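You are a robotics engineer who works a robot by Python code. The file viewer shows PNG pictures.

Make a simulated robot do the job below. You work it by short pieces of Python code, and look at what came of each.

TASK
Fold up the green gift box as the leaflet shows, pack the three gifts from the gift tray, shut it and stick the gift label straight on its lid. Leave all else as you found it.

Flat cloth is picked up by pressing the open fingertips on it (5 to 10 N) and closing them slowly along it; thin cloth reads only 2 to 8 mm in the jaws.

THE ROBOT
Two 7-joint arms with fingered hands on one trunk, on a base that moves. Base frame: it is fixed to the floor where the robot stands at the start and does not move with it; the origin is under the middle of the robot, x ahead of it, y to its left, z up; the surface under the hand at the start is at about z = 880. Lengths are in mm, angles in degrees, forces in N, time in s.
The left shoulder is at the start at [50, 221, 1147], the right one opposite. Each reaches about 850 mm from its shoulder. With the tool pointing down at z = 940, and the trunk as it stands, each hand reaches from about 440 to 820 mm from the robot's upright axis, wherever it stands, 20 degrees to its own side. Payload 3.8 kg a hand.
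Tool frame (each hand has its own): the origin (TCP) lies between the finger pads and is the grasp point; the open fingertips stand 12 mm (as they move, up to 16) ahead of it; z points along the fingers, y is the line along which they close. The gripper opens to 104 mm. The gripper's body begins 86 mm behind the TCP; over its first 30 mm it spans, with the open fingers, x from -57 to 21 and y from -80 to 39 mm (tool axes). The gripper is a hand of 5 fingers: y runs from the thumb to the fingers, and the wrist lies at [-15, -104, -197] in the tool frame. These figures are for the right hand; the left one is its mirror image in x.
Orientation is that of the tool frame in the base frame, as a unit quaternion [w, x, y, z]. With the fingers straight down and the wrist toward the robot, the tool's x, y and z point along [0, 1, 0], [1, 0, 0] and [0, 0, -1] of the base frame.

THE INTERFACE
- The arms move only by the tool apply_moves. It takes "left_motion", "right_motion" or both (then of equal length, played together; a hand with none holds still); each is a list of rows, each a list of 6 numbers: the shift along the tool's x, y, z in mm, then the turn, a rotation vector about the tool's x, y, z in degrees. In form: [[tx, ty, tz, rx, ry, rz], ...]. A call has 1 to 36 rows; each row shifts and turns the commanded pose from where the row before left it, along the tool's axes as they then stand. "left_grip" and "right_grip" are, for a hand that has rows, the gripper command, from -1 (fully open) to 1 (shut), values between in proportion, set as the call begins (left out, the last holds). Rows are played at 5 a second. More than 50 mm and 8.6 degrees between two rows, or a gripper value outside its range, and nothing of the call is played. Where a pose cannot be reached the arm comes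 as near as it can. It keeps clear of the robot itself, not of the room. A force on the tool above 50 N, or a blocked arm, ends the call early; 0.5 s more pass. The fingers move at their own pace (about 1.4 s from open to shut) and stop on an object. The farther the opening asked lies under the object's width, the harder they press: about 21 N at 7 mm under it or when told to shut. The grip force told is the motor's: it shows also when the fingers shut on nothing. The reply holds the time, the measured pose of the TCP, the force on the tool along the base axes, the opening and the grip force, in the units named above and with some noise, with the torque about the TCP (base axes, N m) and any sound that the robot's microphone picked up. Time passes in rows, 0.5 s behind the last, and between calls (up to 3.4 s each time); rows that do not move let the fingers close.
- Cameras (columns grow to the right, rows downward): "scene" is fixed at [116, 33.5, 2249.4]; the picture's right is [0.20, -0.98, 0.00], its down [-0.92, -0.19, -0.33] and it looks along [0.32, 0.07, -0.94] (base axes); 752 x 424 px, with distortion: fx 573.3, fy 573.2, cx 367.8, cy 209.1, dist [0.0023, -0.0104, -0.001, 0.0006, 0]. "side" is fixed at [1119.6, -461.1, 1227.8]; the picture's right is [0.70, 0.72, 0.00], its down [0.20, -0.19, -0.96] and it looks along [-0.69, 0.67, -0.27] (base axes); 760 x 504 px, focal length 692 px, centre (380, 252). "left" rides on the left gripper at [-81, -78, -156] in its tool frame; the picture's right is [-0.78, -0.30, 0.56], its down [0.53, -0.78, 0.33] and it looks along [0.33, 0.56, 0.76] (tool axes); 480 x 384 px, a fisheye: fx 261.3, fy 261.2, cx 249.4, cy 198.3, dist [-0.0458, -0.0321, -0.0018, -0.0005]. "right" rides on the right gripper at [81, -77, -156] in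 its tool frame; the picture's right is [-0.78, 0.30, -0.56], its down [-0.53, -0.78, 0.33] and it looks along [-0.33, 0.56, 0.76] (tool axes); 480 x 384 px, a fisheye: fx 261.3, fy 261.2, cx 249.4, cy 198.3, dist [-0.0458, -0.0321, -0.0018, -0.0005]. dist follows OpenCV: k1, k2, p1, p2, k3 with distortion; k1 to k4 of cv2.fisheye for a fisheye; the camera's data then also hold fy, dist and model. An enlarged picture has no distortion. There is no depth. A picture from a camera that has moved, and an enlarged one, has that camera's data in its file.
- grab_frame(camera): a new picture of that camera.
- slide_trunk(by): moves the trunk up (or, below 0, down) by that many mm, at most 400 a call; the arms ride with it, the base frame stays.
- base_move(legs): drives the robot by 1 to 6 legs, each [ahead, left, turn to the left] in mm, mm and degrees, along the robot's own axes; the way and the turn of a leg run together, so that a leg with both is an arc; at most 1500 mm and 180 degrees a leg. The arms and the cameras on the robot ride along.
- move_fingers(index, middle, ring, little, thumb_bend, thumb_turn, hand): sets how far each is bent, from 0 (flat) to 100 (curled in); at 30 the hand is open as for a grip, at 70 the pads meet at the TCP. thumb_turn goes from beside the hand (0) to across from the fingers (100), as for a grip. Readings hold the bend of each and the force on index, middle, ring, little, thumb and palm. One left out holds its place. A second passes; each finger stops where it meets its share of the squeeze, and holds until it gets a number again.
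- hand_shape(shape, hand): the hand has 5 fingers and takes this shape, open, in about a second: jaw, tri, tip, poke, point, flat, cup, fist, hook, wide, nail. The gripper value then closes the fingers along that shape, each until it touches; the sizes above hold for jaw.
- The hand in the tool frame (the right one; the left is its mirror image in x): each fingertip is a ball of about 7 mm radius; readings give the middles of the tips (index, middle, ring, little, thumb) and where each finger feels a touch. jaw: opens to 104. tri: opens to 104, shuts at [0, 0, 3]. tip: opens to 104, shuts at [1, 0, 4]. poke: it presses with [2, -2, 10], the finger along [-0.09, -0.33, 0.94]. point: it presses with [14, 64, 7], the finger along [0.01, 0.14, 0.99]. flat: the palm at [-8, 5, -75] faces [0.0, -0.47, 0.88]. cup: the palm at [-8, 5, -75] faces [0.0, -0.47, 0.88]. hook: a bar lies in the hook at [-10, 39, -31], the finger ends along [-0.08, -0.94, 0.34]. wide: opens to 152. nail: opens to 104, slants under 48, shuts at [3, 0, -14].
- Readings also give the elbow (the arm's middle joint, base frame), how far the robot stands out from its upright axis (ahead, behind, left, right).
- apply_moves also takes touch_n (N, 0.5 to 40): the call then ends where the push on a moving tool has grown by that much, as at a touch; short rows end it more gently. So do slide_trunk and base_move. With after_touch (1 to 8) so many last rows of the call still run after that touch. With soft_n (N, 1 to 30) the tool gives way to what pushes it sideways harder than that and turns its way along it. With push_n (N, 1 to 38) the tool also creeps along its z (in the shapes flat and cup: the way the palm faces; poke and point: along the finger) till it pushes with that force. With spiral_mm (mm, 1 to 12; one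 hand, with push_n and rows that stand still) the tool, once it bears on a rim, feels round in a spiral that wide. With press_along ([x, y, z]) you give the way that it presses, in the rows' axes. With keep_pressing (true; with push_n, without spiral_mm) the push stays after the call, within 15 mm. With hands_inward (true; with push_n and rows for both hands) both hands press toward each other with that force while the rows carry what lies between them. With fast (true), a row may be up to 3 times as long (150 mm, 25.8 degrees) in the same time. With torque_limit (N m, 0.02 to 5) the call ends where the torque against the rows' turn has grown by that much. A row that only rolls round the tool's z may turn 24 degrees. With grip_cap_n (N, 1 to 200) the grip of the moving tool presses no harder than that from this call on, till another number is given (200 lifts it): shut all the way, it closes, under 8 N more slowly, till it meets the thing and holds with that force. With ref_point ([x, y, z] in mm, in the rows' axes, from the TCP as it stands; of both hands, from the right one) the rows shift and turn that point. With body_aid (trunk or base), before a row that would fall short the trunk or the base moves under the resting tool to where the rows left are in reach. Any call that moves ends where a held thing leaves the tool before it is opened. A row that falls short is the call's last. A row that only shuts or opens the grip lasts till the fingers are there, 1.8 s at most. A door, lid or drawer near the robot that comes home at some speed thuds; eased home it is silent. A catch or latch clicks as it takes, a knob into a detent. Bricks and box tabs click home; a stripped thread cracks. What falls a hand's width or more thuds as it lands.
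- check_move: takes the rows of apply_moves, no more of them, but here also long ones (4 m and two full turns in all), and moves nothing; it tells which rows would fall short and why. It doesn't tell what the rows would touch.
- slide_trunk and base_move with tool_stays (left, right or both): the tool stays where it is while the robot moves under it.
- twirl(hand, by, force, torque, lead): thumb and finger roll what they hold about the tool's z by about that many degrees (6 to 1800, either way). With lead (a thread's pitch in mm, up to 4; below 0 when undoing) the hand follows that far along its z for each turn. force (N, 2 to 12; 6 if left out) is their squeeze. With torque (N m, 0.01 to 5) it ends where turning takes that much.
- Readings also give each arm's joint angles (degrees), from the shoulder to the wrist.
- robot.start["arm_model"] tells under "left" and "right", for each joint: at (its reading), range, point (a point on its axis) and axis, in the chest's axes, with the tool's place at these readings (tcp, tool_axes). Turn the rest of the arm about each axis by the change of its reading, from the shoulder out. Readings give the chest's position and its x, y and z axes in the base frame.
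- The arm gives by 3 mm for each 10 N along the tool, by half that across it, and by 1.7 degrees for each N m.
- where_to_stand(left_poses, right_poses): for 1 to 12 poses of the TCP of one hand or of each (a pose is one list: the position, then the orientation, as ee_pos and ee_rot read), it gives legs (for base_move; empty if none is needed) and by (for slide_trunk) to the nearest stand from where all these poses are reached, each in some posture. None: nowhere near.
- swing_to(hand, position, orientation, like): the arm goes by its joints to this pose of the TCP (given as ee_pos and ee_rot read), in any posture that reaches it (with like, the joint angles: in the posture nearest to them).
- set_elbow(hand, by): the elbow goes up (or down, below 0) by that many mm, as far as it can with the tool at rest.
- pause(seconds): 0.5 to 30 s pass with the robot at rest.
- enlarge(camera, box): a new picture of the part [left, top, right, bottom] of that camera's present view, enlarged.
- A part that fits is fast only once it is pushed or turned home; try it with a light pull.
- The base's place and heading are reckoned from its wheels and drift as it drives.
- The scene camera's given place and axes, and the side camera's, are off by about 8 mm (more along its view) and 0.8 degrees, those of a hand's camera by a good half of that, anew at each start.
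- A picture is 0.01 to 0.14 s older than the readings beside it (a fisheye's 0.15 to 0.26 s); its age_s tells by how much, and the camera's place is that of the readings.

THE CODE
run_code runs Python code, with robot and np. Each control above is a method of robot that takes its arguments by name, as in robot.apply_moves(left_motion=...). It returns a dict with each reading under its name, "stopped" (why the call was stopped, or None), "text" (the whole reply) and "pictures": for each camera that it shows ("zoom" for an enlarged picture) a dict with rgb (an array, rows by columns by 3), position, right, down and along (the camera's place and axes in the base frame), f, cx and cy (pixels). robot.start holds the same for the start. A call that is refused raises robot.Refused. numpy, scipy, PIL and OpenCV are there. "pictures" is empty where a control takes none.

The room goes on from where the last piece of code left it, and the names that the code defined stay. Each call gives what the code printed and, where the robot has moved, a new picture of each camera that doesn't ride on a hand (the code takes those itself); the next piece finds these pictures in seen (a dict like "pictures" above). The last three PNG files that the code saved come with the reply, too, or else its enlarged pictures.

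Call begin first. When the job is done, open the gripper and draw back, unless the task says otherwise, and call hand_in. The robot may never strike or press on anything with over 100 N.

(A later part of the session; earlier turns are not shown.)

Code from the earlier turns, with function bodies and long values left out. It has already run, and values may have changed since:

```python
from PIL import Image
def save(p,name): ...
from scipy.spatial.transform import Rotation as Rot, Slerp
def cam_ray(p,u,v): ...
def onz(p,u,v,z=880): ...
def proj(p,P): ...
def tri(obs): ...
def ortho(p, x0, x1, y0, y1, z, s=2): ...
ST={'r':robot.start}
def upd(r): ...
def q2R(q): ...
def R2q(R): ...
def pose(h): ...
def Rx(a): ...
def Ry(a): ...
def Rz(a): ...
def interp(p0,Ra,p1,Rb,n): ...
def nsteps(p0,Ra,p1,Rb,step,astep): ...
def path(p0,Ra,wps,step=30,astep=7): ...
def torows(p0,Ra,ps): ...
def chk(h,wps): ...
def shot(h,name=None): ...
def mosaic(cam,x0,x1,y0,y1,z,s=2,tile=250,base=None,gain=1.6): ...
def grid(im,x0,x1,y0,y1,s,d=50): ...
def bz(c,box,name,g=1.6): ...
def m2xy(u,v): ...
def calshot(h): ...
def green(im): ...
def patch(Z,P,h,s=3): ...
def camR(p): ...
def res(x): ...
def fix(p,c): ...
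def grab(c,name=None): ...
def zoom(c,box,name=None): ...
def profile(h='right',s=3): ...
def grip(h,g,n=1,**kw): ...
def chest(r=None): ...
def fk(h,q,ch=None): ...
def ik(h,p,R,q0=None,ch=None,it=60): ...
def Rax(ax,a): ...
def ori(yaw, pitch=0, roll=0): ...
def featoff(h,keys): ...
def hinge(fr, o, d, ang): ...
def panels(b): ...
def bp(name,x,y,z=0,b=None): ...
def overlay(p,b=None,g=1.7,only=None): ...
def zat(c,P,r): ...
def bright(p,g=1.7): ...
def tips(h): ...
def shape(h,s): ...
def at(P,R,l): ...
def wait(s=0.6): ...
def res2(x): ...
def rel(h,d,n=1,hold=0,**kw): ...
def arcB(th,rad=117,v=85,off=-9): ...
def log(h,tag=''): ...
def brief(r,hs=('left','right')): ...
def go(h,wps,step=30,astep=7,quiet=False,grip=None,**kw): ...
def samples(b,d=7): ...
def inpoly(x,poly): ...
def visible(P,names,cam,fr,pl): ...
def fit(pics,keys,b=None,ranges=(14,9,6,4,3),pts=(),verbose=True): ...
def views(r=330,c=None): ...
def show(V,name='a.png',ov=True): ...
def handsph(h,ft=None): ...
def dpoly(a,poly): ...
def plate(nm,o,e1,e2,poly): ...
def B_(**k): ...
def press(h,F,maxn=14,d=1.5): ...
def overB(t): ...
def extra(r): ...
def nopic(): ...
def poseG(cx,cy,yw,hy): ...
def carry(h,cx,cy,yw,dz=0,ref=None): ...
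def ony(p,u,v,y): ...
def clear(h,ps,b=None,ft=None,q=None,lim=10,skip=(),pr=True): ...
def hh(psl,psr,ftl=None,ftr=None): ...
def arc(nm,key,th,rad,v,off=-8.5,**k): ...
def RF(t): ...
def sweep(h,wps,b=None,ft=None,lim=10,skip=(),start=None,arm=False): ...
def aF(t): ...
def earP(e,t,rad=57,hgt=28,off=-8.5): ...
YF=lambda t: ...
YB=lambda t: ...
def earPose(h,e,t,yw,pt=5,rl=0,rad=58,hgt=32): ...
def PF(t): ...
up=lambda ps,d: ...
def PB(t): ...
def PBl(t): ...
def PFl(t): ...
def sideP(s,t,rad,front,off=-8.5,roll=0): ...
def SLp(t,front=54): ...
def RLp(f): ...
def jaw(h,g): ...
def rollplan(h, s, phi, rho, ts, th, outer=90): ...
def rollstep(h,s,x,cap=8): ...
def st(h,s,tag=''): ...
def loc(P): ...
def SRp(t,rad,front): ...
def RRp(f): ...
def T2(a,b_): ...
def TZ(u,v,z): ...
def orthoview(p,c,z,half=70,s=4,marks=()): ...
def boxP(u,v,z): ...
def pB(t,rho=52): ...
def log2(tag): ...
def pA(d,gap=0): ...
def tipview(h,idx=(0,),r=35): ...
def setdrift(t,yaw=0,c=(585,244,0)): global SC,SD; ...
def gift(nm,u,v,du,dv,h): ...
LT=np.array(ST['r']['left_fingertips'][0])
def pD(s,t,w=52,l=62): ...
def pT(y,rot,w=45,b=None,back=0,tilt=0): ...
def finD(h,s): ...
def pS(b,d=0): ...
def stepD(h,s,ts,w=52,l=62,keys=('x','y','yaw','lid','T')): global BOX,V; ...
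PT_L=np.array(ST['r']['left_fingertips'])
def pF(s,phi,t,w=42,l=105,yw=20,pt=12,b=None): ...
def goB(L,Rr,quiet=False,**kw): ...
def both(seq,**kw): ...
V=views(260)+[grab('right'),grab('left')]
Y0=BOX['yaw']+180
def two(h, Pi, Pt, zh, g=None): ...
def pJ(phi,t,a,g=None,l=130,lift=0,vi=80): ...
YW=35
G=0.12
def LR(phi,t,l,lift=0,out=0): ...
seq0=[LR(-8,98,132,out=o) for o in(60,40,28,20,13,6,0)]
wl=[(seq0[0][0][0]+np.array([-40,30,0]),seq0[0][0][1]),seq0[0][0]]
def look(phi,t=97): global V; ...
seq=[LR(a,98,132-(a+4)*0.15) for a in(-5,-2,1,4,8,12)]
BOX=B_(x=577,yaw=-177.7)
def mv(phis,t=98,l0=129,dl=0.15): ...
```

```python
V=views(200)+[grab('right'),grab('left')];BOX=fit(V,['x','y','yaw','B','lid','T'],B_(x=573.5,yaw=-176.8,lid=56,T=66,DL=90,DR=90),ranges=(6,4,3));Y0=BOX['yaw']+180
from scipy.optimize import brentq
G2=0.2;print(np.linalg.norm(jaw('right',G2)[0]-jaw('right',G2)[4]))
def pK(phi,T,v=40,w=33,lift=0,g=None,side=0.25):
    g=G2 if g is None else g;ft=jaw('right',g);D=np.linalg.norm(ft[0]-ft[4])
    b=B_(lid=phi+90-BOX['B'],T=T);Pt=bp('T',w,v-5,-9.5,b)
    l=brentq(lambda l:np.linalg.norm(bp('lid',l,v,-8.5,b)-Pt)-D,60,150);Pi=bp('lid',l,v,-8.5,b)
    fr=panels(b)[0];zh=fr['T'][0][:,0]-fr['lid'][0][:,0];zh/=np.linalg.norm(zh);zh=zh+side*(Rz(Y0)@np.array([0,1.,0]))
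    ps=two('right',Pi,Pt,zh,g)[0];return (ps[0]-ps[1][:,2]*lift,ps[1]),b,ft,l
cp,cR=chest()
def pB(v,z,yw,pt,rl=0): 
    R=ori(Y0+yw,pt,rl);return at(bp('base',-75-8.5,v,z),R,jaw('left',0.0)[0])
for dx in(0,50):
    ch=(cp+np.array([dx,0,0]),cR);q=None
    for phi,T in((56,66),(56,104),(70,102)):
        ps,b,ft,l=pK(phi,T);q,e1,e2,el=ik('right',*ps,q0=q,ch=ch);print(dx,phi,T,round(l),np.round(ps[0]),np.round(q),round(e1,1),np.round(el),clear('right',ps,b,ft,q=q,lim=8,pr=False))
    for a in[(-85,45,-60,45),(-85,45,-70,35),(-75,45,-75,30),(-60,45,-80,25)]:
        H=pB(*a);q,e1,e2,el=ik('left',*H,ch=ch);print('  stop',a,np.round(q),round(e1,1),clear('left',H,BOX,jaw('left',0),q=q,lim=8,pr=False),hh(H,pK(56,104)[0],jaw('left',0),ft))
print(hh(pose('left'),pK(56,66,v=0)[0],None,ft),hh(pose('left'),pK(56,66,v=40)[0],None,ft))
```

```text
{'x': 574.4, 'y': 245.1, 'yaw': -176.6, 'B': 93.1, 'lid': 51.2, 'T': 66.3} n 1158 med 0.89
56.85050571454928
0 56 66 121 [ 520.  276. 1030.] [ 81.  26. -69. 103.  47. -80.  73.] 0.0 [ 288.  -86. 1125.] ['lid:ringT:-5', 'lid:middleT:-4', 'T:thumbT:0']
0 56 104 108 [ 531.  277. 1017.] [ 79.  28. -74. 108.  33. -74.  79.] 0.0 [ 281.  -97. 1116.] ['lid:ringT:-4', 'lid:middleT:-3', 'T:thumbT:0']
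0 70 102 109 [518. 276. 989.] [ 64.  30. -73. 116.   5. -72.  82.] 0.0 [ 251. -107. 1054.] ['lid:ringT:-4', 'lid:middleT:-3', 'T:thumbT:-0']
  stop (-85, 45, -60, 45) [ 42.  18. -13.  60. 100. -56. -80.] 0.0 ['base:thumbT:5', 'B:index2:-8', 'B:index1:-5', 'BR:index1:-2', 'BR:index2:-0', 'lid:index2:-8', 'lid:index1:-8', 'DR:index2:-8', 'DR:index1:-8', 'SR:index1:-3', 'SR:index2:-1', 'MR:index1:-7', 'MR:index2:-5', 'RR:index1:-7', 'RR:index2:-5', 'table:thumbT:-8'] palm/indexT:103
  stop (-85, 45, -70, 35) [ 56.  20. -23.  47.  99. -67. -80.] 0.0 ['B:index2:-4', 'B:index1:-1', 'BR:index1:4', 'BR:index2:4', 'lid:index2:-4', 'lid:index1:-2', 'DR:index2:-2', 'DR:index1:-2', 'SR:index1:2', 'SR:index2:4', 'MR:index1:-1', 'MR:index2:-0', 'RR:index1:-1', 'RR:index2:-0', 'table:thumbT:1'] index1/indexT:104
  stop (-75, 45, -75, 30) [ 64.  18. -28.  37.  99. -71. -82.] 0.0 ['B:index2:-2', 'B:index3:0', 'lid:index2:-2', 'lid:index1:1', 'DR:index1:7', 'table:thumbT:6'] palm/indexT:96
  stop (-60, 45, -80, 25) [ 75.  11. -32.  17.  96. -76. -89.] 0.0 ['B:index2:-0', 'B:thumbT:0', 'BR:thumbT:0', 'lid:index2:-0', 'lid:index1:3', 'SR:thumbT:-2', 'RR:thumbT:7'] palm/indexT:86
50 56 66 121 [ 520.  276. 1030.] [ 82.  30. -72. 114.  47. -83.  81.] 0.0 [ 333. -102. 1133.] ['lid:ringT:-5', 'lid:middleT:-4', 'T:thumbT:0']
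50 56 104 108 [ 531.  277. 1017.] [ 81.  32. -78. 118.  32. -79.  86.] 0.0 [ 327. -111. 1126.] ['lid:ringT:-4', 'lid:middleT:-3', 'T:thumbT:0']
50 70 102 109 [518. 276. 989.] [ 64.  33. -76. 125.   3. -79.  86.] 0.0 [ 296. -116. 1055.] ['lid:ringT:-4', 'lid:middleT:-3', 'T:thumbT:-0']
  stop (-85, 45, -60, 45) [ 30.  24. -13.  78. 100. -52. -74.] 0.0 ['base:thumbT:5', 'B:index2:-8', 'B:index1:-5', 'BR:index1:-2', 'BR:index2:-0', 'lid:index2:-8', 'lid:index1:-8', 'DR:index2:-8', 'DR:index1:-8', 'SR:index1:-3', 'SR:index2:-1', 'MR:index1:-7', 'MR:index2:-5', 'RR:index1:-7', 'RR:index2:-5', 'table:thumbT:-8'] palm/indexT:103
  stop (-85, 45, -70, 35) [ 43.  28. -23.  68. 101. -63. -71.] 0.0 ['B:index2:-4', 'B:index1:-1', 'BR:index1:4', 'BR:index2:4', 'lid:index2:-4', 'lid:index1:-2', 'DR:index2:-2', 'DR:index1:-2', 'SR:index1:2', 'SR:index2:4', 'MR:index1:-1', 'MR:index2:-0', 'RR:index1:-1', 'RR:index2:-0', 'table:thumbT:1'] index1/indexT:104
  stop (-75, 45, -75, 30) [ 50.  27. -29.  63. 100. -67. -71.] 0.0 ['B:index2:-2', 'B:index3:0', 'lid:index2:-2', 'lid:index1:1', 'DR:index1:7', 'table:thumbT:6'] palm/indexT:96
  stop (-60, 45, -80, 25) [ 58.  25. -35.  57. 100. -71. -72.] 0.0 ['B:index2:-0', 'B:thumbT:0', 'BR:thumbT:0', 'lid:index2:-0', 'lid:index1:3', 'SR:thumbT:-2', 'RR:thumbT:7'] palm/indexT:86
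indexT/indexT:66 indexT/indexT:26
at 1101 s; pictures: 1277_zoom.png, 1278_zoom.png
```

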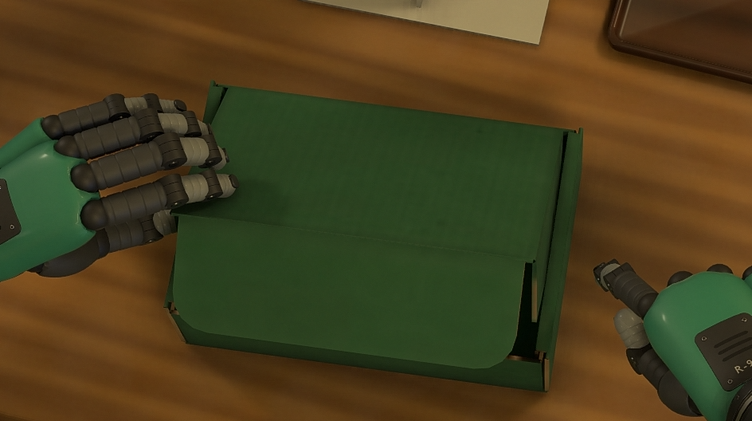

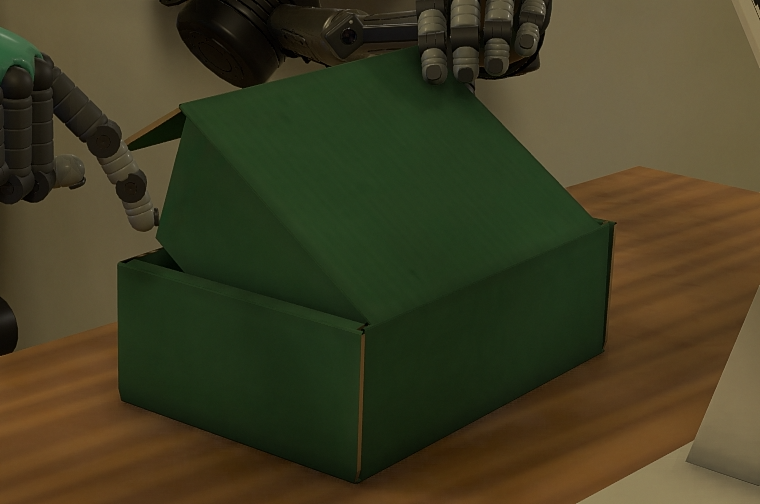

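```python
def pB(v,z,yw,pt,rl=0,off=0): 
    R=ori(Y0+yw,pt,rl);return at(bp('base',-75-8.5-off,v,z),R,LT)
ch=(cp+np.array([55,0,0]),cR);q=None
for phi,T in((55,66),(55,104),(70,102)):
    ps,b,ft,l=pK(phi,T,v=30,side=0.05);q,e1,e2,el=ik('right',*ps,q0=q,ch=ch);print(phi,T,round(l),np.round(ps[0]),np.round(q),round(e1,1),np.round(el),clear('right',ps,b,ft,q=q,lim=8,pr=False))
for a in[(-50,45,-80,10),(-50,45,-88,10),(-50,45,-80,25),(-50,45,-88,25),(-50,45,-75,15,15),(-50,45,-75,15,-15)]:
    H=pB(*a);q,e1,e2,el=ik('left',*H,ch=ch);print('  stop',a,np.round(q),round(e1,1),clear('left',H,B_(B=88,lid=57),PT_L,q=q,lim=8,pr=False),hh(H,pK(56,104,v=30)[0],PT_L,ft))
print(ik('left',*pose('left'),ch=ch)[:3])
```

```text
55 66 121 [ 521.  267. 1033.] [ 94.  26. -82. 111.  52. -88.  82.] 0.0 [ 350.  -86. 1183.] ['lid:middleT:-1', 'lid:ringT:-0', 'T:thumbT:0']
55 104 108 [ 533.  267. 1020.] [ 95.  27. -90. 116.  39. -85.  90.] 0.0 [ 348.  -90. 1183.] ['lid:middleT:-1', 'lid:indexT:0', 'T:thumbT:0']
70 102 109 [518. 266. 989.] [ 76.  28. -88. 124.   6. -91.  90.] 0.0 [ 332.  -96. 1098.] ['lid:middleT:-1', 'lid:indexT:0', 'T:thumbT:0']
  stop (-50, 45, -80, 10) [ 66.  29. -49.  59.  96. -72. -62.] 0.0 ['B:thumbT:-5', 'B:index2:-5', 'BR:thumb1:-1', 'lid:thumb1:-5', 'lid:index2:-5', 'DR:thumb1:-9', 'SR:thumb1:-3', 'MR:thumb1:-6', 'RR:thumb1:-6'] palm/indexT:96
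  stop (-50, 45, -88, 10) [ 71.  22. -49.  44.  98. -79. -75.] 0.0 ['B:thumbT:-9', 'B:index2:-3', 'BR:thumb1:-2', 'lid:thumb1:-6', 'lid:index2:-3', 'DR:thumb1:-10', 'SR:thumb1:-5', 'MR:thumb1:-6', 'RR:thumb1:-6'] palm/indexT:102
  stop (-50, 45, -80, 25) [ 56.  26. -34.  55. 100. -72. -75.] 0.0 ['B:index1:-7', 'B:index2:-6', 'BR:thumb1:-9', 'lid:index1:-7', 'lid:index2:-6', 'DR:thumb1:-9', 'DR:index1:8', 'SR:thumb1:-11', 'MR:thumb1:0', 'RR:thumb1:-9'] index1/indexT:107
  stop (-50, 45, -88, 25) [ 66.  19. -35.  36. 101. -82. -87.] 0.0 ['B:thumbT:-9', 'B:index1:-3', 'BR:thumb1:-8', 'lid:index1:-4', 'lid:index2:-3', 'DR:thumb1:-4', 'SR:thumb1:-9', 'MR:thumb1:1', 'RR:thumb1:-11'] index1/indexT:111
  stop (-50, 45, -75, 15, 15) [ 56.  39. -47.  80.  90. -54. -61.] 0.0 ['B:index2:-9', 'B:index3:-8', 'BR:thumb1:-6', 'BR:middle2:-2', 'lid:index1:-10', 'lid:index2:-8', 'DR:thumb1:-10', 'DR:middle2:0', 'SR:thumb1:-11', 'SR:middle2:-0', 'MR:thumb1:-11', 'MR:middle2:4', 'RR:thumb1:-9', 'RR:middle2:5'] palm/indexT:79
  stop (-50, 45, -75, 15, -15) [ 65.  25. -44.  48. 100. -77. -58.] 0.0 ['B:thumbT:-7', 'B:indexT:-2', 'BR:thumb1:-5', 'lid:thumb1:-3', 'lid:index2:0', 'DR:thumb1:-9', 'SR:thumb1:-7', 'MR:thumb1:-9', 'RR:thumb1:-9'] thumb1/indexT:109
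(array([  9.5,  21.7,   0.4, 109.7, 104.7, -51.1, -72.9]), np.float64(1.7053025658242404e-13), np.float64(1.987140179508909e-14))
at 1101 s; pictures: none, as the robot has not moved
```

```python
import itertools
bb=B_(B=89,lid=56);res=[]
K=[pK(55,66,v=30,side=0.05)[0],pK(55,104,v=30,side=0.05)[0],pK(70,102,v=30,side=0.05)[0]]
for g,v,yw,pt,rl in itertools.product((-1,-0.5,0),(-85,-70),(-35,-50,-65),(0,15,30),(0,-15)):
    f=jaw('left',g);H=at(bp('base',-83.5,v,52),ori(Y0+yw,pt,rl),f[0])
    c=[s.split(':') for s in clear('left',H,bb,f,lim=14,pr=False)]
    m=min([float(d) for k,n,d in c if n not in('indexT','index3','middleT')]+[14]);m3=min([float(d) for k,n,d in c]+[14])
    if m>=4 and m3>=-1:
        e=[round(ik('left',*H,ch=(cp+np.array([dx,0,0]),cR),it=25)[0][3]) for dx in(0,55)]
        res.append((m,g,v,yw,pt,rl,e,min((hh(H,k,f,ft) for k in K),key=lambda s:float(s.split(':')[1]))))
for r_ in sorted(res,key=lambda r:-r[0])[:25]: print(r_)
```

```text
at 1101 s; pictures: none, as the robot has not moved
```

```python
for g,v,z,yw,pt,rl in [(-0.5,-85,55,-50,0,0),(-0.5,-85,55,-50,-15,0),(0,-85,55,-50,0,0),(-0.5,-85,55,-65,0,0),(-0.5,-85,55,-65,15,-15),(-0.5,-90,58,-50,15,-15),(-0.5,-90,58,-65,0,-15),(-0.5,-90,58,-50,0,-25)]:
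    f=jaw('left',g);H=at(bp('base',-83.5,v,z),ori(Y0+yw,pt,rl),f[0])
    print((g,v,z,yw,pt,rl),clear('left',H,bb,f,lim=8,pr=False),[round(ik('left',*H,ch=(cp+np.array([dx,0,0]),cR),it=25)[0][3]) for dx in(0,55)],[hh(H,k,f,ft) for k in K])
```

```text
(-0.5, -85, 55, -50, 0, 0) ['B:index2:-4', 'B:index3:-4', 'lid:index2:-4', 'lid:index3:-4'] [69, 87] ['cam/palm:73', 'cam/palm:69', 'cam/palm:71']
(-0.5, -85, 55, -50, -15, 0) ['B:indexT:-1', 'B:index2:-1', 'lid:index2:-1', 'lid:index3:-0'] [51, 74] ['cam/palm:31', 'cam/palm:33', 'cam/palm:61']
(0, -85, 55, -50, 0, 0) ['B:index2:-1', 'B:indexT:-1', 'lid:index2:-1', 'lid:index3:-1'] [65, 85] ['cam/palm:62', 'cam/palm:58', 'cam/palm:63']
(-0.5, -85, 55, -65, 0, 0) ['B:index2:-4', 'B:index3:-3', 'lid:index2:-4', 'lid:index3:-3'] [53, 76] ['palm/index2:95', 'palm/index3:89', 'palm/indexT:105']
(-0.5, -85, 55, -65, 15, -15) ['B:index2:-2', 'B:index3:-1', 'lid:index2:-1', 'lid:index3:-1', 'DR:index2:4', 'DR:index3:7'] [38, 66] ['index1/indexT:125', 'index1/indexT:114', 'index1/indexT:121']
(-0.5, -90, 58, -50, 15, -15) ['B:index2:-3', 'B:index3:-3', 'BR:index2:8', 'lid:index2:-4', 'lid:index3:-3', 'DR:index2:1', 'DR:index3:1', 'MR:index2:6', 'MR:index3:7', 'RR:index2:6', 'RR:index3:7'] [66, 85] ['palm/index2:118', 'index1/indexT:112', 'index1/indexT:119']
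(-0.5, -90, 58, -65, 0, -15) ['B:indexT:-1', 'B:index3:-0', 'lid:index3:1', 'lid:index2:1', 'DR:index2:7', 'DR:index3:7'] [3, 57] ['palm/index2:122', 'index1/indexT:114', 'index1/indexT:122']
(-0.5, -90, 58, -50, 0, -25) ['B:indexT:-1', 'B:index3:0', 'lid:index3:2', 'lid:index2:2', 'DR:index2:6', 'DR:index3:6'] [33, 64] ['cam/palm:126', 'index1/indexT:120', 'index2/indexT:126']
at 1101 s; pictures: none, as the robot has not moved
```

```python
PH=BOX['lid']+BOX['B']-90;print(PH)
K0=pK(PH,66,v=40,side=0.05,lift=40)[0];K1=pK(PH,66,v=40,side=0.05,lift=8)[0]
p,R=pose('right');w1=(p+np.array([-10,0,80]),ori(20,15))
wr=[w1,(K0[0]+np.array([0,-90,20]),K0[1]),K0]
sweep('right',wr+[K1],ft=jaw('right',G2),arm=True,lim=15);chk('right',wr+[K1,pK(55,104,v=40,side=0.05)[0],pK(70,102,v=40,side=0.05)[0]])
print([hh(pose('left'),k,None,ft) for k in(wr[1],K0,K1)])
go('right',[w1],quiet=True);shape('right','jaw');go('right',wr[1:],grip=G2)
pr=grab('right');V=views(200)+[pr,grab('left')]
b=fit([pr,V[3]],['x','y','yaw','B','lid','T','F'],ranges=(6,4,3))
BOX=fit(V,['x','y','yaw','B','lid','T','F'],ranges=(6,4,3));Y0=BOX['yaw']+180
show([zat('right',bp('T',60,0),170),V[1]]);nopic()
```

```text
54.23964162724593
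  sweep right {'lid': (5.0, 'middleT', 44), 'T': (7.0, 'thumbT', 44)}
every row is in reach
right fingertips at the last pose, as now bent (base frame): [[571.0, 292.0, 1021.0], [484.0, 263.0, 1036.0], [479.0, 247.0, 1038.0], [478.0, 235.0, 1041.0], [530.0, 294.0, 1029.0]]
['indexT/indexT:132', 'middle2/indexT:45', 'indexT/indexT:28']
right pos [ 519.4  273.8 1074.4] F [-0.3, -0.1, -0.4] open 42.3 ff [0.0, 0.1, 0.1, 0.0, 0.0, 0.0] J [ 80  15 -60  96  41 -99  62]
{'x': 575.8, 'y': 242.6, 'yaw': -175.9, 'B': 94.4, 'lid': 48.7, 'T': 67.8, 'F': 91.4} n 509 med 0.64
{'x': 573.4, 'y': 244.1, 'yaw': -176.3, 'B': 92.5, 'lid': 50.8, 'T': 67.6, 'F': 88.1} n 973 med 0.89
at 1106 s; pictures: scene, side, a.png, n.png
```

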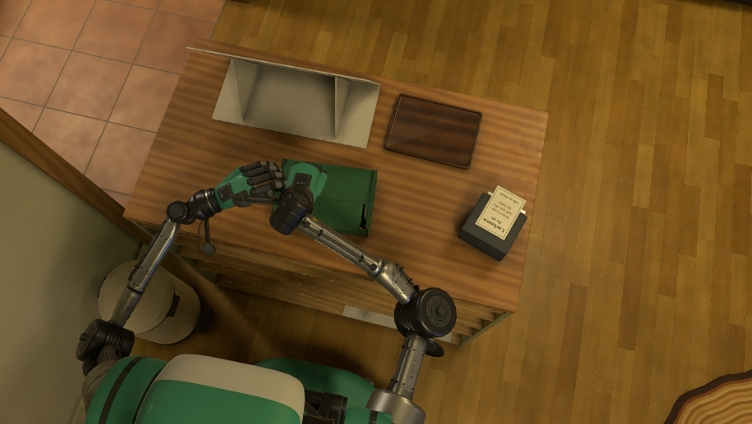

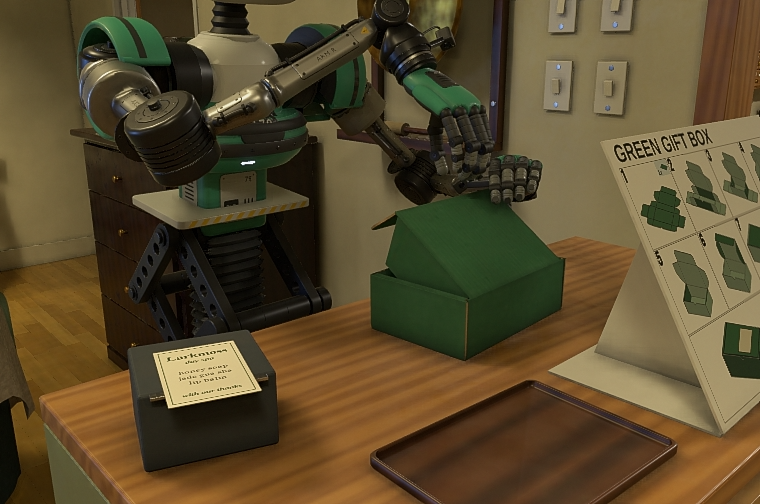

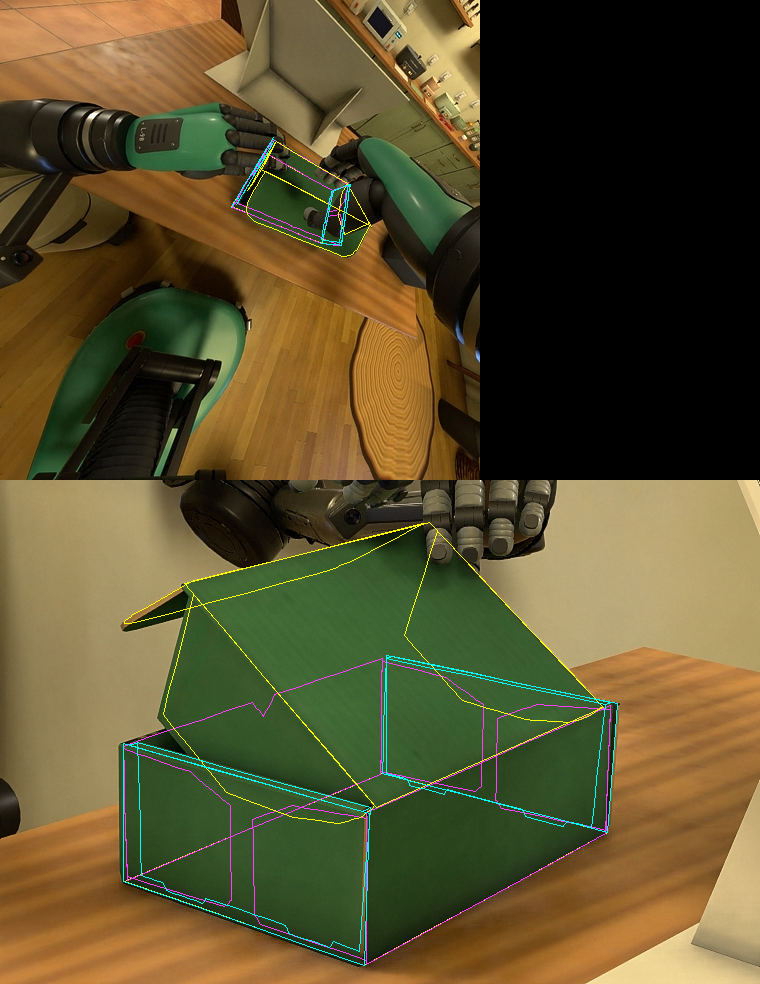

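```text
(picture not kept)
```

```python
PH=BOX['lid']+BOX['B']-90
go('right',[pK(PH,68,v=40,side=0.05,lift=d)[0] for d in(15,5,0)],step=10,quiet=True);log2('on');print(ST['r']['right_finger forces'])
p,R=pose('left')
Rl=panels(BOX)[0]['lid'][0];nrm=-Rl[:,2]
fS=jaw('left',G);RS=ori(Y0-50,0,-8)
def pStop(off,dz=0): return at(bp('base',-83.5-off,-85,55+dz),RS,fS[0])
wl=[(p+nrm*6+np.array([0,12,0]),R),(p+nrm*12+np.array([0,55,5]),R),(pStop(18,55)[0]+np.array([0,20,0]),RS),pStop(14,0)]
sweep('left',wl,arm=True,lim=12);chk('left',wl+[pStop(0)])
print([hh(k,pose('right')) for k in path(p,R,wl,30,12)]);nopic()
```

```text
on A [1.2, -0.3, 1.2] 1.5 B [0.4, -0.4, -0.3] [0.1, 0.0, 0.0] 
[0.1, 0.0, 0.0, 0.0, 0.0, 0.1]
  sweep left {'lid': (1.0, 'indexT', 0), 'T': (6.0, 'index2', 0), 'DR': (3.0, 'thumbT', 0), 'SR': (10.0, 'thumbT', 31)}
every row is in reach
left fingertips at the last pose, as now bent (base frame): [[651.0, 332.0, 935.0], [663.0, 344.0, 933.0], [676.0, 354.0, 935.0], [689.0, 366.0, 944.0], [614.0, 381.0, 935.0]]
['indexT/indexT:38', 'indexT/index3:60', 'indexT/index2:81', 'indexT/index3:79', 'indexT/indexT:82', 'indexT/indexT:90', 'cam/cam:87', 'cam/cam:80', 'cam/palm:88', 'cam/palm:72', 'cam/palm:62']
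at 1108 s; pictures: scene, side, n.png
```

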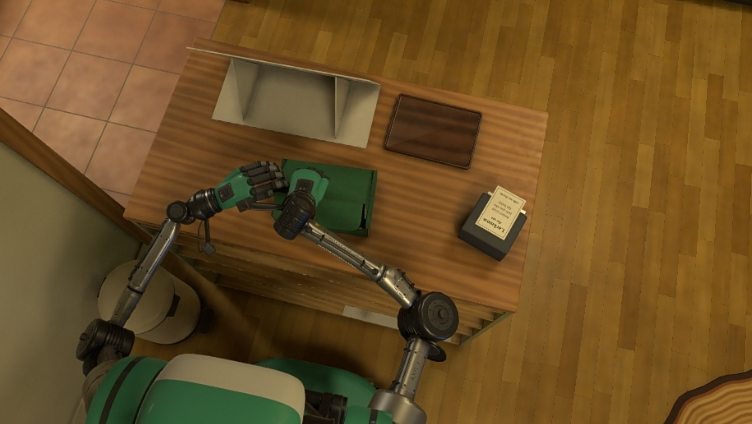

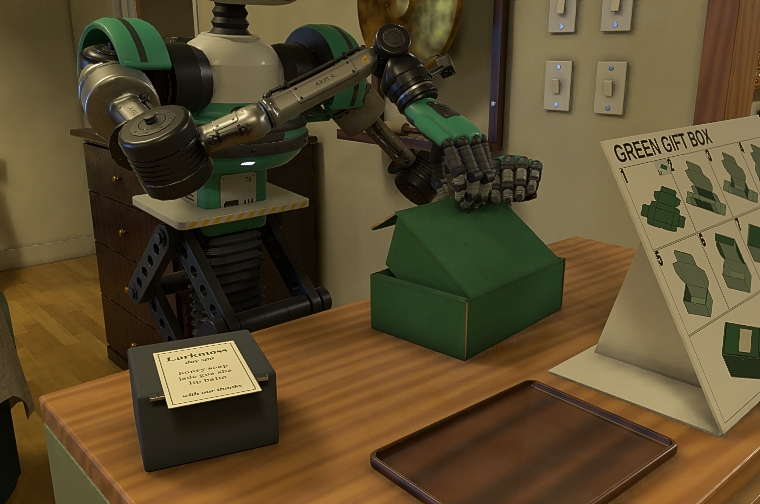

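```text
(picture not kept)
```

```python
go('left',wl[:2],step=10,quiet=True);log2('L off');print(ST['r']['right_finger forces'])
go('left',wl[2:],step=25)
V=views(200)+[grab('right'),grab('left')]
BOX=fit(V,['x','y','yaw','B','lid','T'],ranges=(6,4,3));Y0=BOX['yaw']+180
print(clear('right',pose('right'),pr=False),clear('left',pose('left'),lim=16,pr=False))
show([V[0],V[1],V[3]]);nopic()
```

```text
L off A [0.1, 0.2, -0.5] 0.0 B [1.0, 0.3, 1.8] [0.1, 1.5, 0.0] 
[0.1, 1.5, 0.0, 0.0, 0.0, 0.1]
left pos [648.9 361.5 941.2] F [0.3, 0.0, 0.4] open 45.6 ff [0.0, 0.0, 0.0, 0.0, 0.1, 0.1] J [ 78  24 -60  50  87 -66 -27]
{'x': 572.8, 'y': 243.9, 'yaw': -176.4, 'B': 92.1, 'lid': 51.0, 'T': 64.8} n 794 med 1.04
['lid:middleT:-1', 'lid:indexT:-0', 'T:thumbT:-2'] ['B:thumbT:15', 'B:indexT:16', 'BR:thumbT:13', 'SR:thumbT:11', 'MR:thumb2:16']
at 1113 s; pictures: scene, side, a.png, n.png
```

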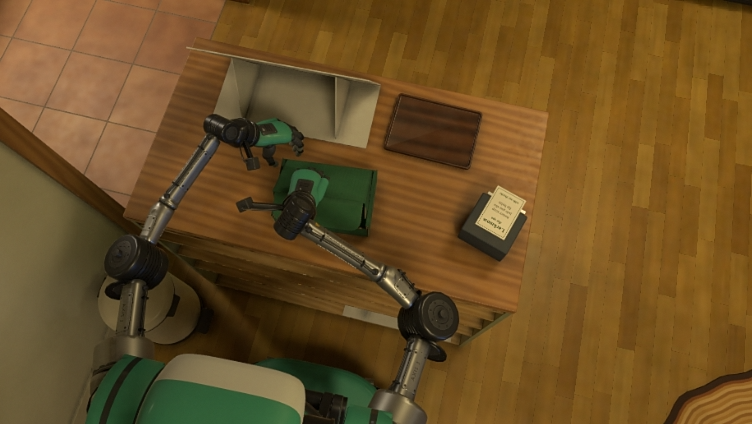

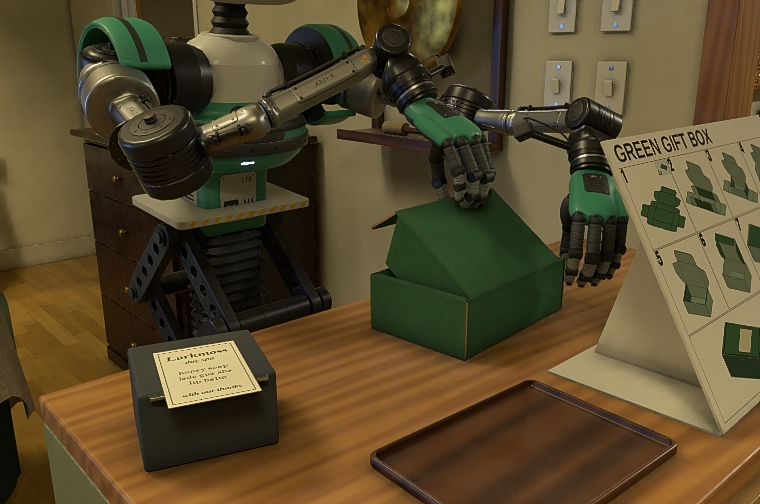

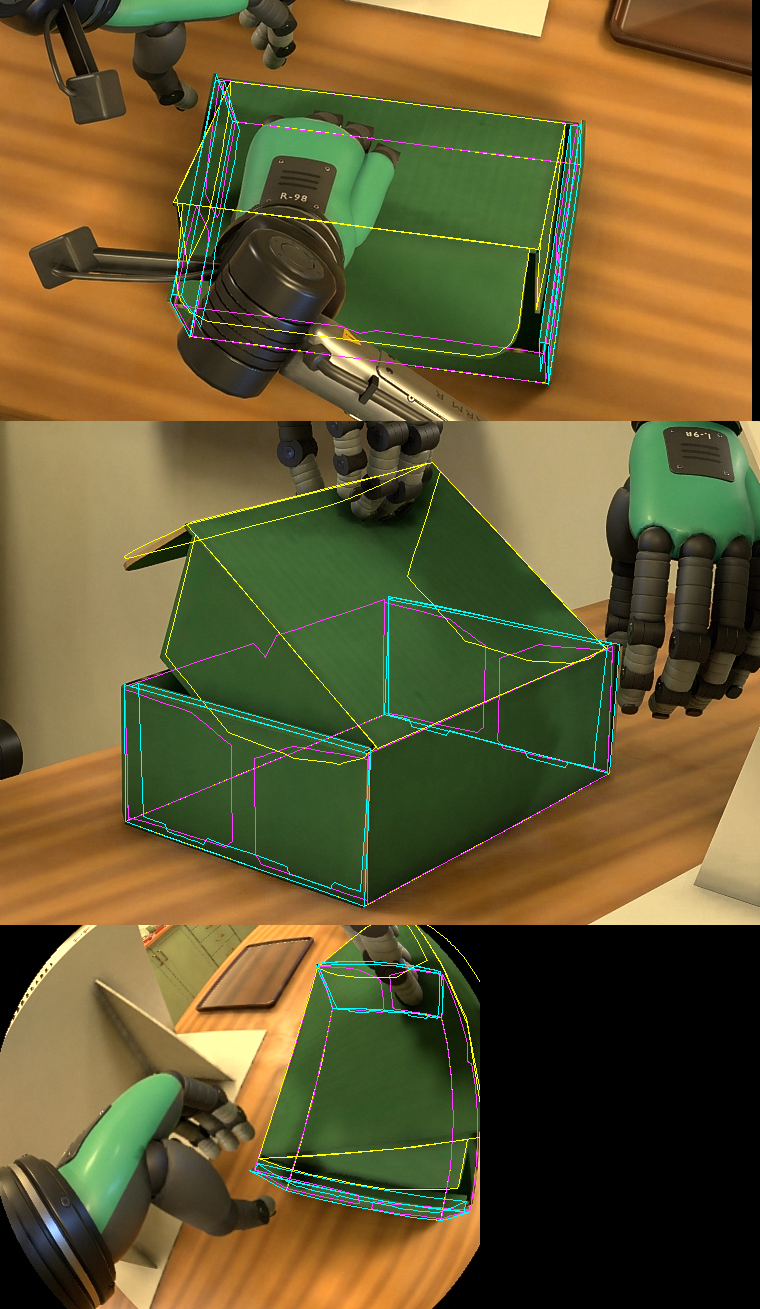

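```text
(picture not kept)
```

```python
go('left',[pStop(6),pStop(1.5)],step=5,quiet=True);log2('stop')
def K(phi,T,Bv=88.5):
    global BOX
    Bk=BOX;BOX=B_(B=Bv);r=pK(phi,T,v=40,side=0.05)[0];BOX=Bk;return r
go('right',[K(53.5,T,Bv) for T,Bv in((72,92),(78,91),(84,90),(90,89))],step=5,astep=2,quiet=True);log2(90);print(ST['r']['right_finger forces'],ST['r']['left_finger forces'])
go('right',[K(54+i,T) for i,T in enumerate((95,100,104))],step=5,astep=2,quiet=True);log2(104);print(ST['r']['right_finger forces'],ST['r']['left_finger forces'])
V=views(200)+[grab('right'),grab('left')]
BOX=fit(V,['x','y','yaw','B','lid','T'],B_(B=89,lid=56,T=102),ranges=(9,6,4,3));Y0=BOX['yaw']+180
print(clear('right',pose('right'),pr=False),clear('left',pose('left'),lim=16,pr=False))
show([V[1],V[2]]);nopic()
```

```text
stop A [-0.4, -0.1, 1.0] 0.1 B [1.6, 0.0, 1.8] [0.0, 1.4, 0.0] 
90 A [-0.2, 0.0, 0.2] 0.2 B [-2.7, 0.3, 1.4] [0.0, 0.0, 0.0] 
[0.0, 0.0, 0.0, 0.1, 3.1, 0.0] [0.2, 0.0, 0.0, 0.0, 0.0, 0.0]
104 A [2.9, 0.7, -0.4] 2.6 B [-4.8, -0.8, 3.7] [0.0, 0.1, 0.0] 
[0.0, 0.1, 0.0, 0.0, 5.1, 0.1] [2.6, 0.0, 0.0, 0.0, 0.0, 0.1]
{'x': 579.9, 'y': 243.6, 'yaw': -176.3, 'B': 92.9, 'lid': 54.8, 'T': 97.1} n 969 med 0.76
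['lid:middleT:0', 'lid:indexT:2', 'T:thumbT:-2'] ['B:indexT:-3', 'B:index3:-2', 'BR:thumbT:13', 'lid:index2:1', 'lid:index3:1', 'SR:thumbT:11']
at 1118 s; pictures: scene, side, a.png, n.png
```

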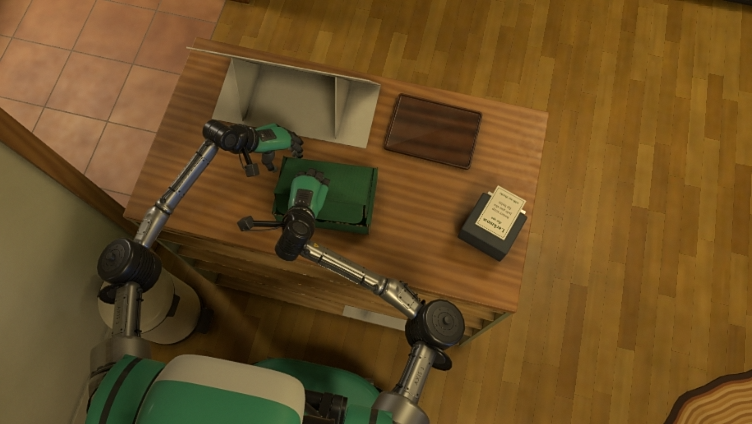

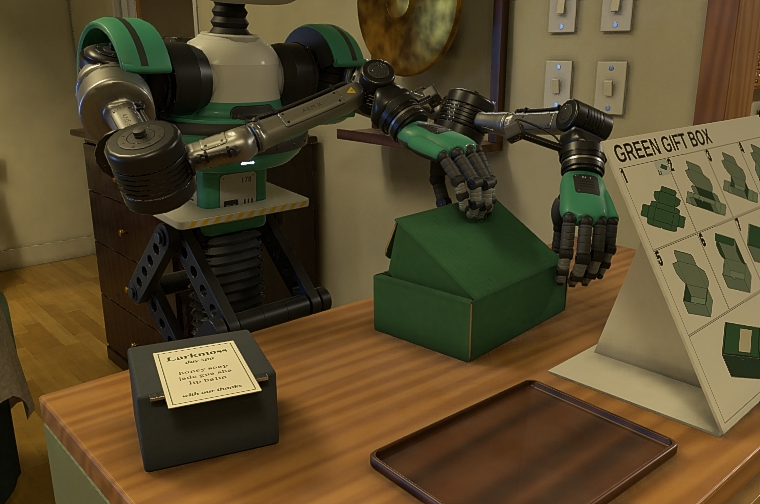

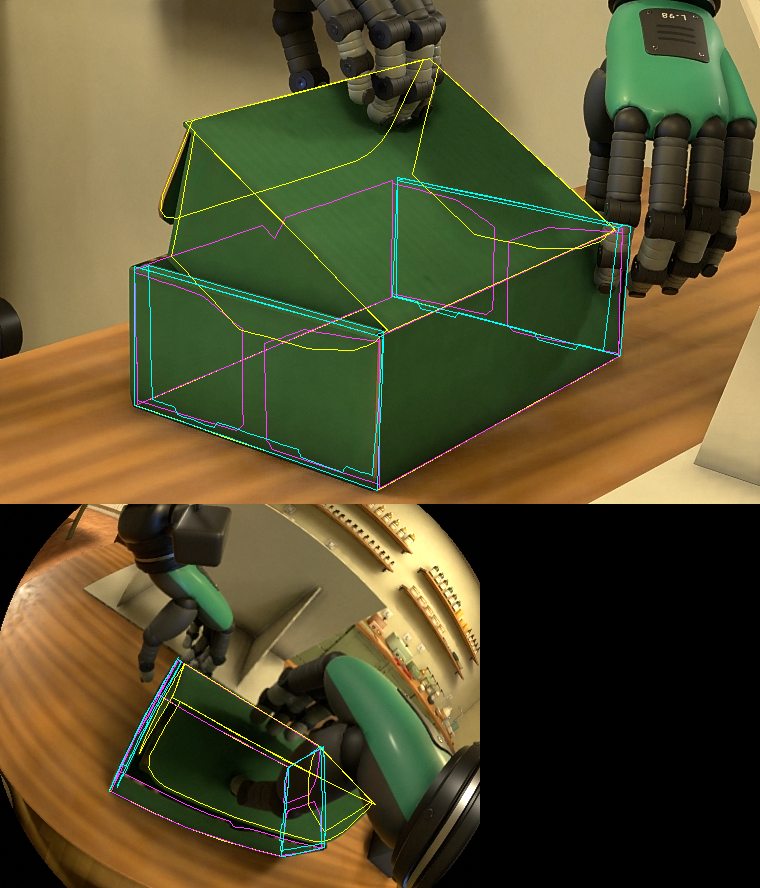

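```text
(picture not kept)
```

```python
def K(phi,T): return pK(phi,T,v=40,side=0.05)[0]
def tipgap(b=None):
    b=b or BOX;Rb,tb=panels(b)[0]['base'];a=Rb.T@(bp('T',66,0,-1.5,b)-tb);c=Rb.T@(bp('F',72,0,1.5,b)-tb);return np.round(c[0]-a[0],1),np.round(a[2]-c[2],1)
def look2(phi,T,keys=('x','y','yaw','B','lid','T','F')):
    global V,BOX,Y0
    V=views(200)+[grab('right'),grab('left')]
    BOX=fit(V,list(keys),B_(lid=phi+90-BOX['B'],T=T),ranges=(6,4,3));Y0=BOX['yaw']+180;print('phi',round(BOX['lid']+BOX['B']-90,1),'gap,height',tipgap())
    z1=zat('right',bp('F',72,0),90);z2=zat('side',bp('F',72,-105),45)
    I=np.array(Image.fromarray(np.clip(255*(z1['rgb']/255.)**0.5,0,255).astype(np.uint8)))
    J=np.array(bright(z2));W=max(I.shape[1],J.shape[1]);Image.fromarray(np.vstack([np.pad(i,((0,0),(0,W-i.shape[1]),(0,0))) for i in(I,J)])).save('a.png');nopic()
go('right',[K(57.5,T) for T in(103,106)]+[K(58.5,108),K(60,109)],step=4,astep=2,quiet=True);log2(109);print(ST['r']['right_finger forces'],ST['r']['left_finger forces'])
look2(60,105)
```

```text
109 A [3.6, -0.6, -0.8] 3.7 B [-4.7, -1.4, 3.7] [0.0, 0.0, 0.0] 
[0.0, 0.0, 0.0, 0.0, 5.5, 0.0] [3.7, 0.0, 0.0, 0.0, 0.0, 0.0]
{'x': 581.5, 'y': 243.1, 'yaw': -175.5, 'B': 93.1, 'lid': 58.4, 'T': 104.4, 'F': 87.0} n 987 med 0.63
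phi 61.4 gap,height (np.float64(3.8), np.float64(6.6))
at 1120 s; pictures: scene, side, a.png, n.png
```

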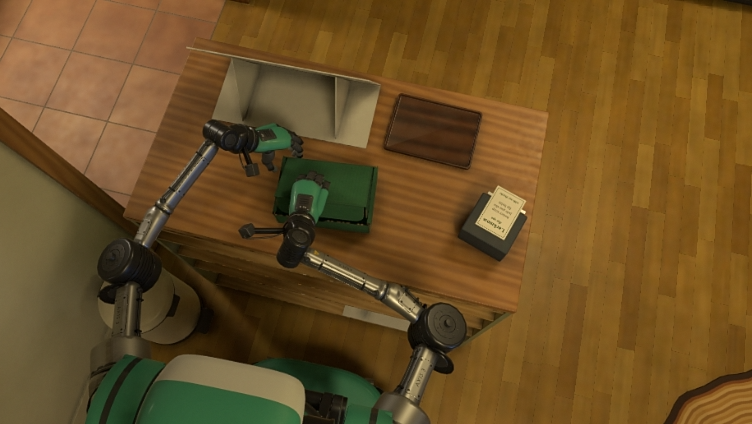

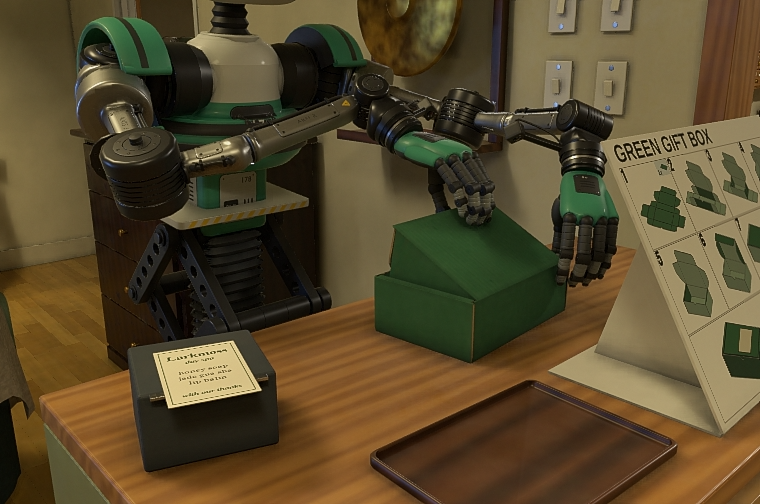

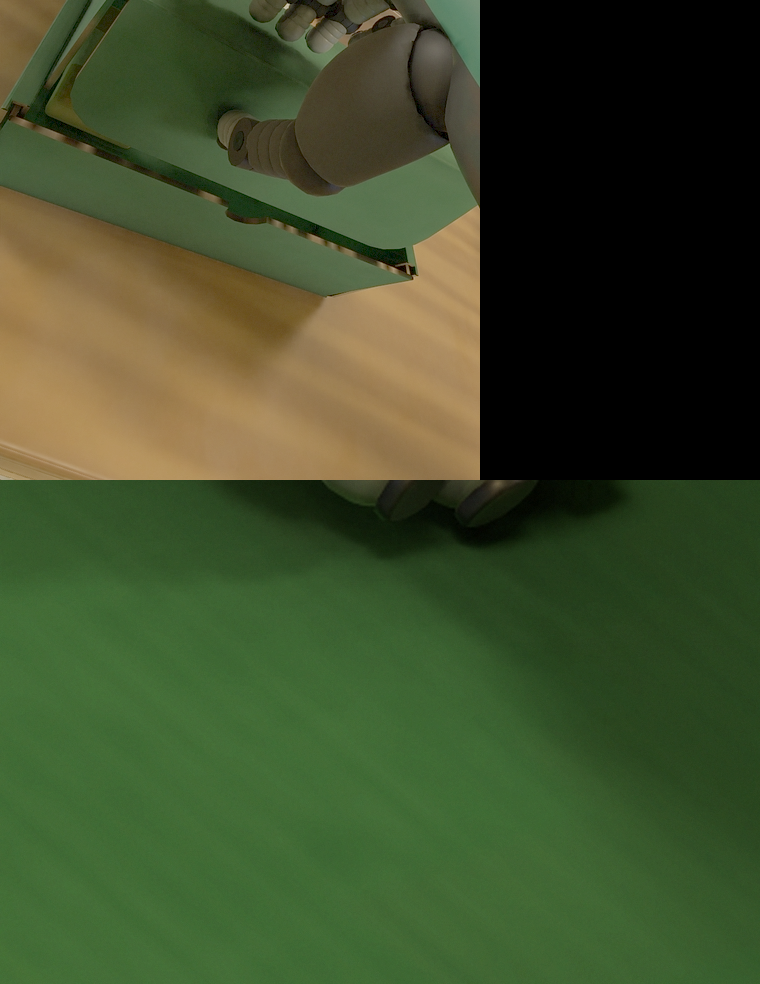

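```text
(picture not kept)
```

```python
print(clear('right',K(71,107),B_(lid=71+90-BOX['B'],T=104),pr=False))
go('right',[K(a,108) for a in(61.5,63,64.5,66,67.5)],step=4,astep=2,quiet=True);log2(67);print(ST['r']['right_finger forces'],ST['r']['left_finger forces'])
if ST['r']['right_ft_force'][2]<7:
    go('right',[K(a,107) for a in(69,70.5)],step=4,astep=2,quiet=True);log2(71);print(ST['r']['right_finger forces'],ST['r']['left_finger forces'])
look2(71,104,keys=('x','y','yaw','B','lid','T'))
```

```text
['F:thumbT:5', 'lid:middleT:-2', 'lid:indexT:-1', 'T:thumbT:-1']
67 A [3.6, 0.1, 0.6] 3.3 B [-3.7, -1.3, 2.0] [0.0, 0.1, 0.0] 
[0.0, 0.1, 0.0, 0.1, 3.8, 0.0] [3.3, 0.0, 0.1, 0.1, 0.1, 0.1]
71 A [3.0, -0.1, -0.3] 2.7 B [-3.1, 0.6, 1.6] [0.0, 0.1, 0.0] 
[0.0, 0.1, 0.0, 0.0, 3.0, 0.0] [2.7, 0.1, 0.0, 0.0, 0.0, 0.0]
{'x': 582.0, 'y': 242.4, 'yaw': -174.9, 'B': 93.1, 'lid': 67.2, 'T': 106.7} n 886 med 0.68
phi 70.3 gap,height (np.float64(7.4), np.float64(-15.9))
at 1124 s; pictures: scene, side, a.png, n.png
```

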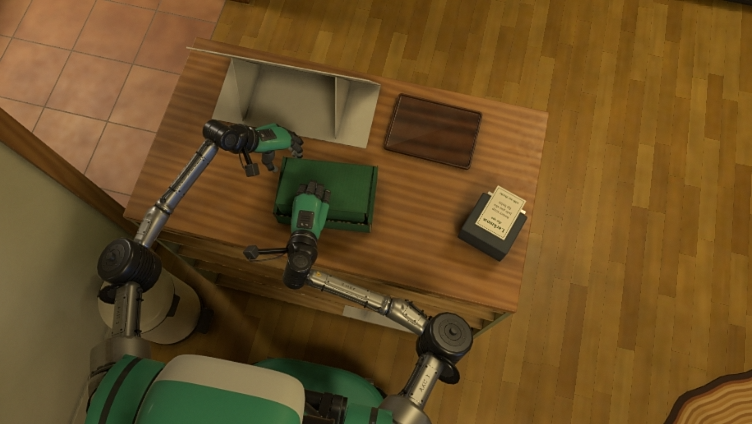

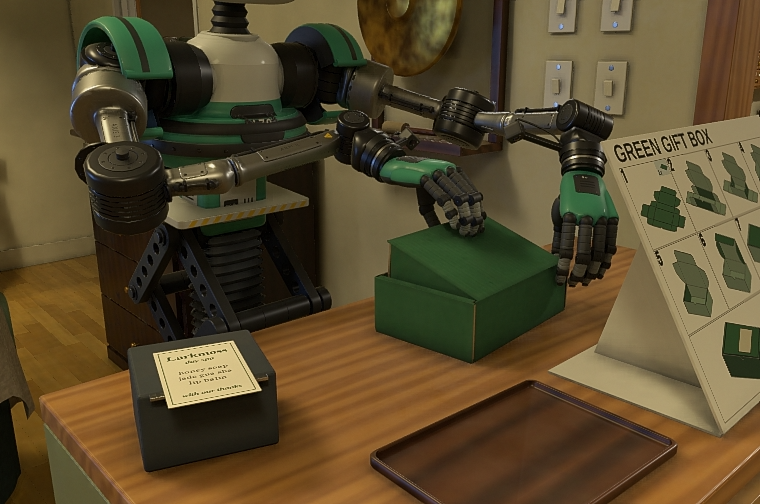

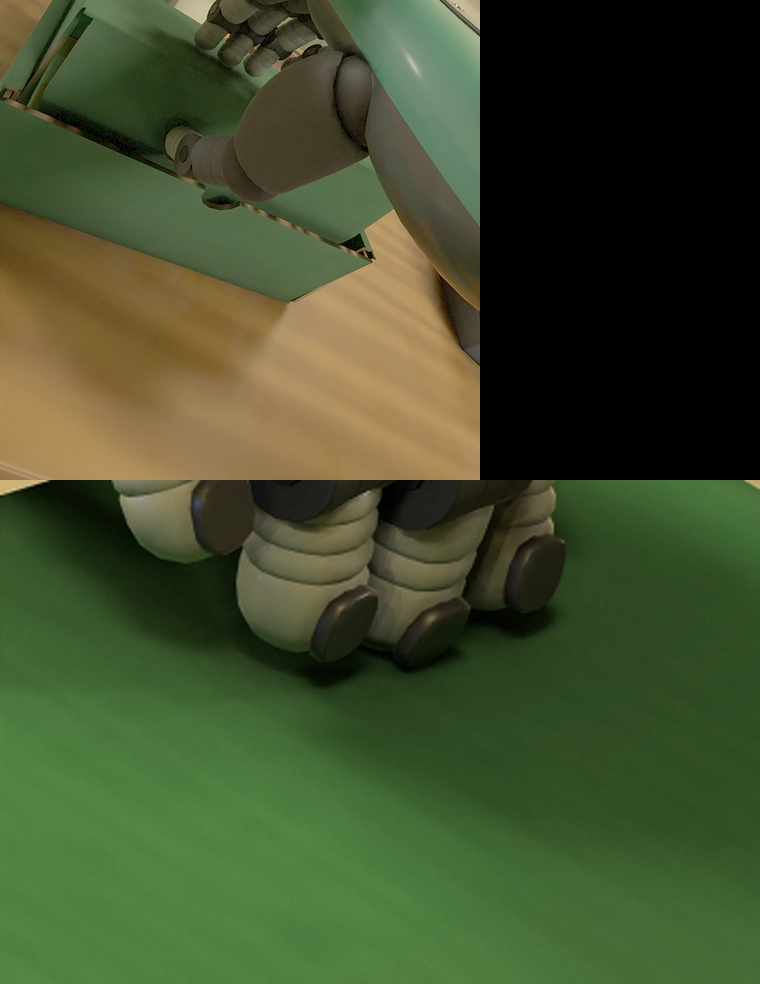

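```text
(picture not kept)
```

```python
p,R=pose('right');ftR=np.array(ST['r']['right_fingertips']);M=p+R@ftR[1]
ax=Rz(Y0)@np.array([0,1.,0])
def rotA(a): return Rot.from_rotvec(ax*np.radians(a)).as_matrix()
print('pitch',np.degrees(np.arcsin((Rz(-Y0)@R)[0,2])))
go('right',[at(M+np.array([0,0,-0.5]),rotA(a)@R,ftR[1]) for a in(3,6,10,15,20)],step=5,astep=3,quiet=True);log2('thumb off');print(ST['r']['right_finger forces'])
r=upd(robot.move_fingers(thumb_bend=35,hand='right'));print(np.round(tips('right')),r['right_finger forces'])
p,R=pose('right');ftR=np.array(ST['r']['right_fingertips'])
Rl,tl=panels(BOX)[0]['lid'];loc=Rl.T@(tips('right')[1]-tl);print('middle in lid',loc)
def Lp(phi,Bv=None):
    Bv=BOX['B'] if Bv is None else Bv
    return at(bp('lid',loc[0],loc[1],-8,B_(B=Bv,lid=phi+90-Bv)),R,ftR[1])
print(clear('right',Lp(91),B_(lid=91+90-BOX['B'],T=90),pr=False))
for a,Bv in((74,93),(78,92.5),(82,92),(85,91.5)):
    go('right',[Lp(a,Bv)],step=3,quiet=True);log2(a)
    if ST['r']['right_ft_force'][2]>9: break
look2(a,95,keys=('x','y','yaw','B','lid','F'))
```

```text
pitch 29.57583637999777
thumb off A [1.0, 0.5, 0.3] 0.1 B [1.3, 1.8, 2.5] [0.0, 2.7, 0.0] 
[0.0, 2.7, 0.0, 0.1, 0.1, 0.1]
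[[ 554.  280.  998.]
 [ 553.  261.  998.]
 [ 555.  247. 1000.]
 [ 557.  231. 1013.]
 [ 475.  266.  984.]] [0.1, 2.6, 0.0, 0.1, 0.0, 0.0]
middle in lid [106.9  20.9  -7.7]
['lid:indexT:-1', 'lid:middleT:-0']
74 A [-0.1, -0.7, -0.6] 0.0 B [0.7, 0.0, 1.2] [0.0, 2.2, 0.0] 
78 A [0.4, -0.1, 0.2] 0.0 B [1.7, 0.6, 2.1] [0.0, 2.1, 0.1] 
82 A [-0.2, 0.8, 0.0] 0.1 B [1.2, 0.3, 2.0] [0.0, 2.0, 0.1] 
85 A [0.4, 0.0, 0.5] 0.1 B [0.7, -0.4, 1.3] [0.0, 1.7, 0.0] 
{'x': 582.1, 'y': 241.7, 'yaw': -173.8, 'B': 92.6, 'lid': 82.5, 'F': 87.1} n 915 med 0.74
phi 85.1 gap,height (np.float64(3.5), np.float64(-52.3))
at 1133 s; pictures: scene, side, a.png, n.png
```

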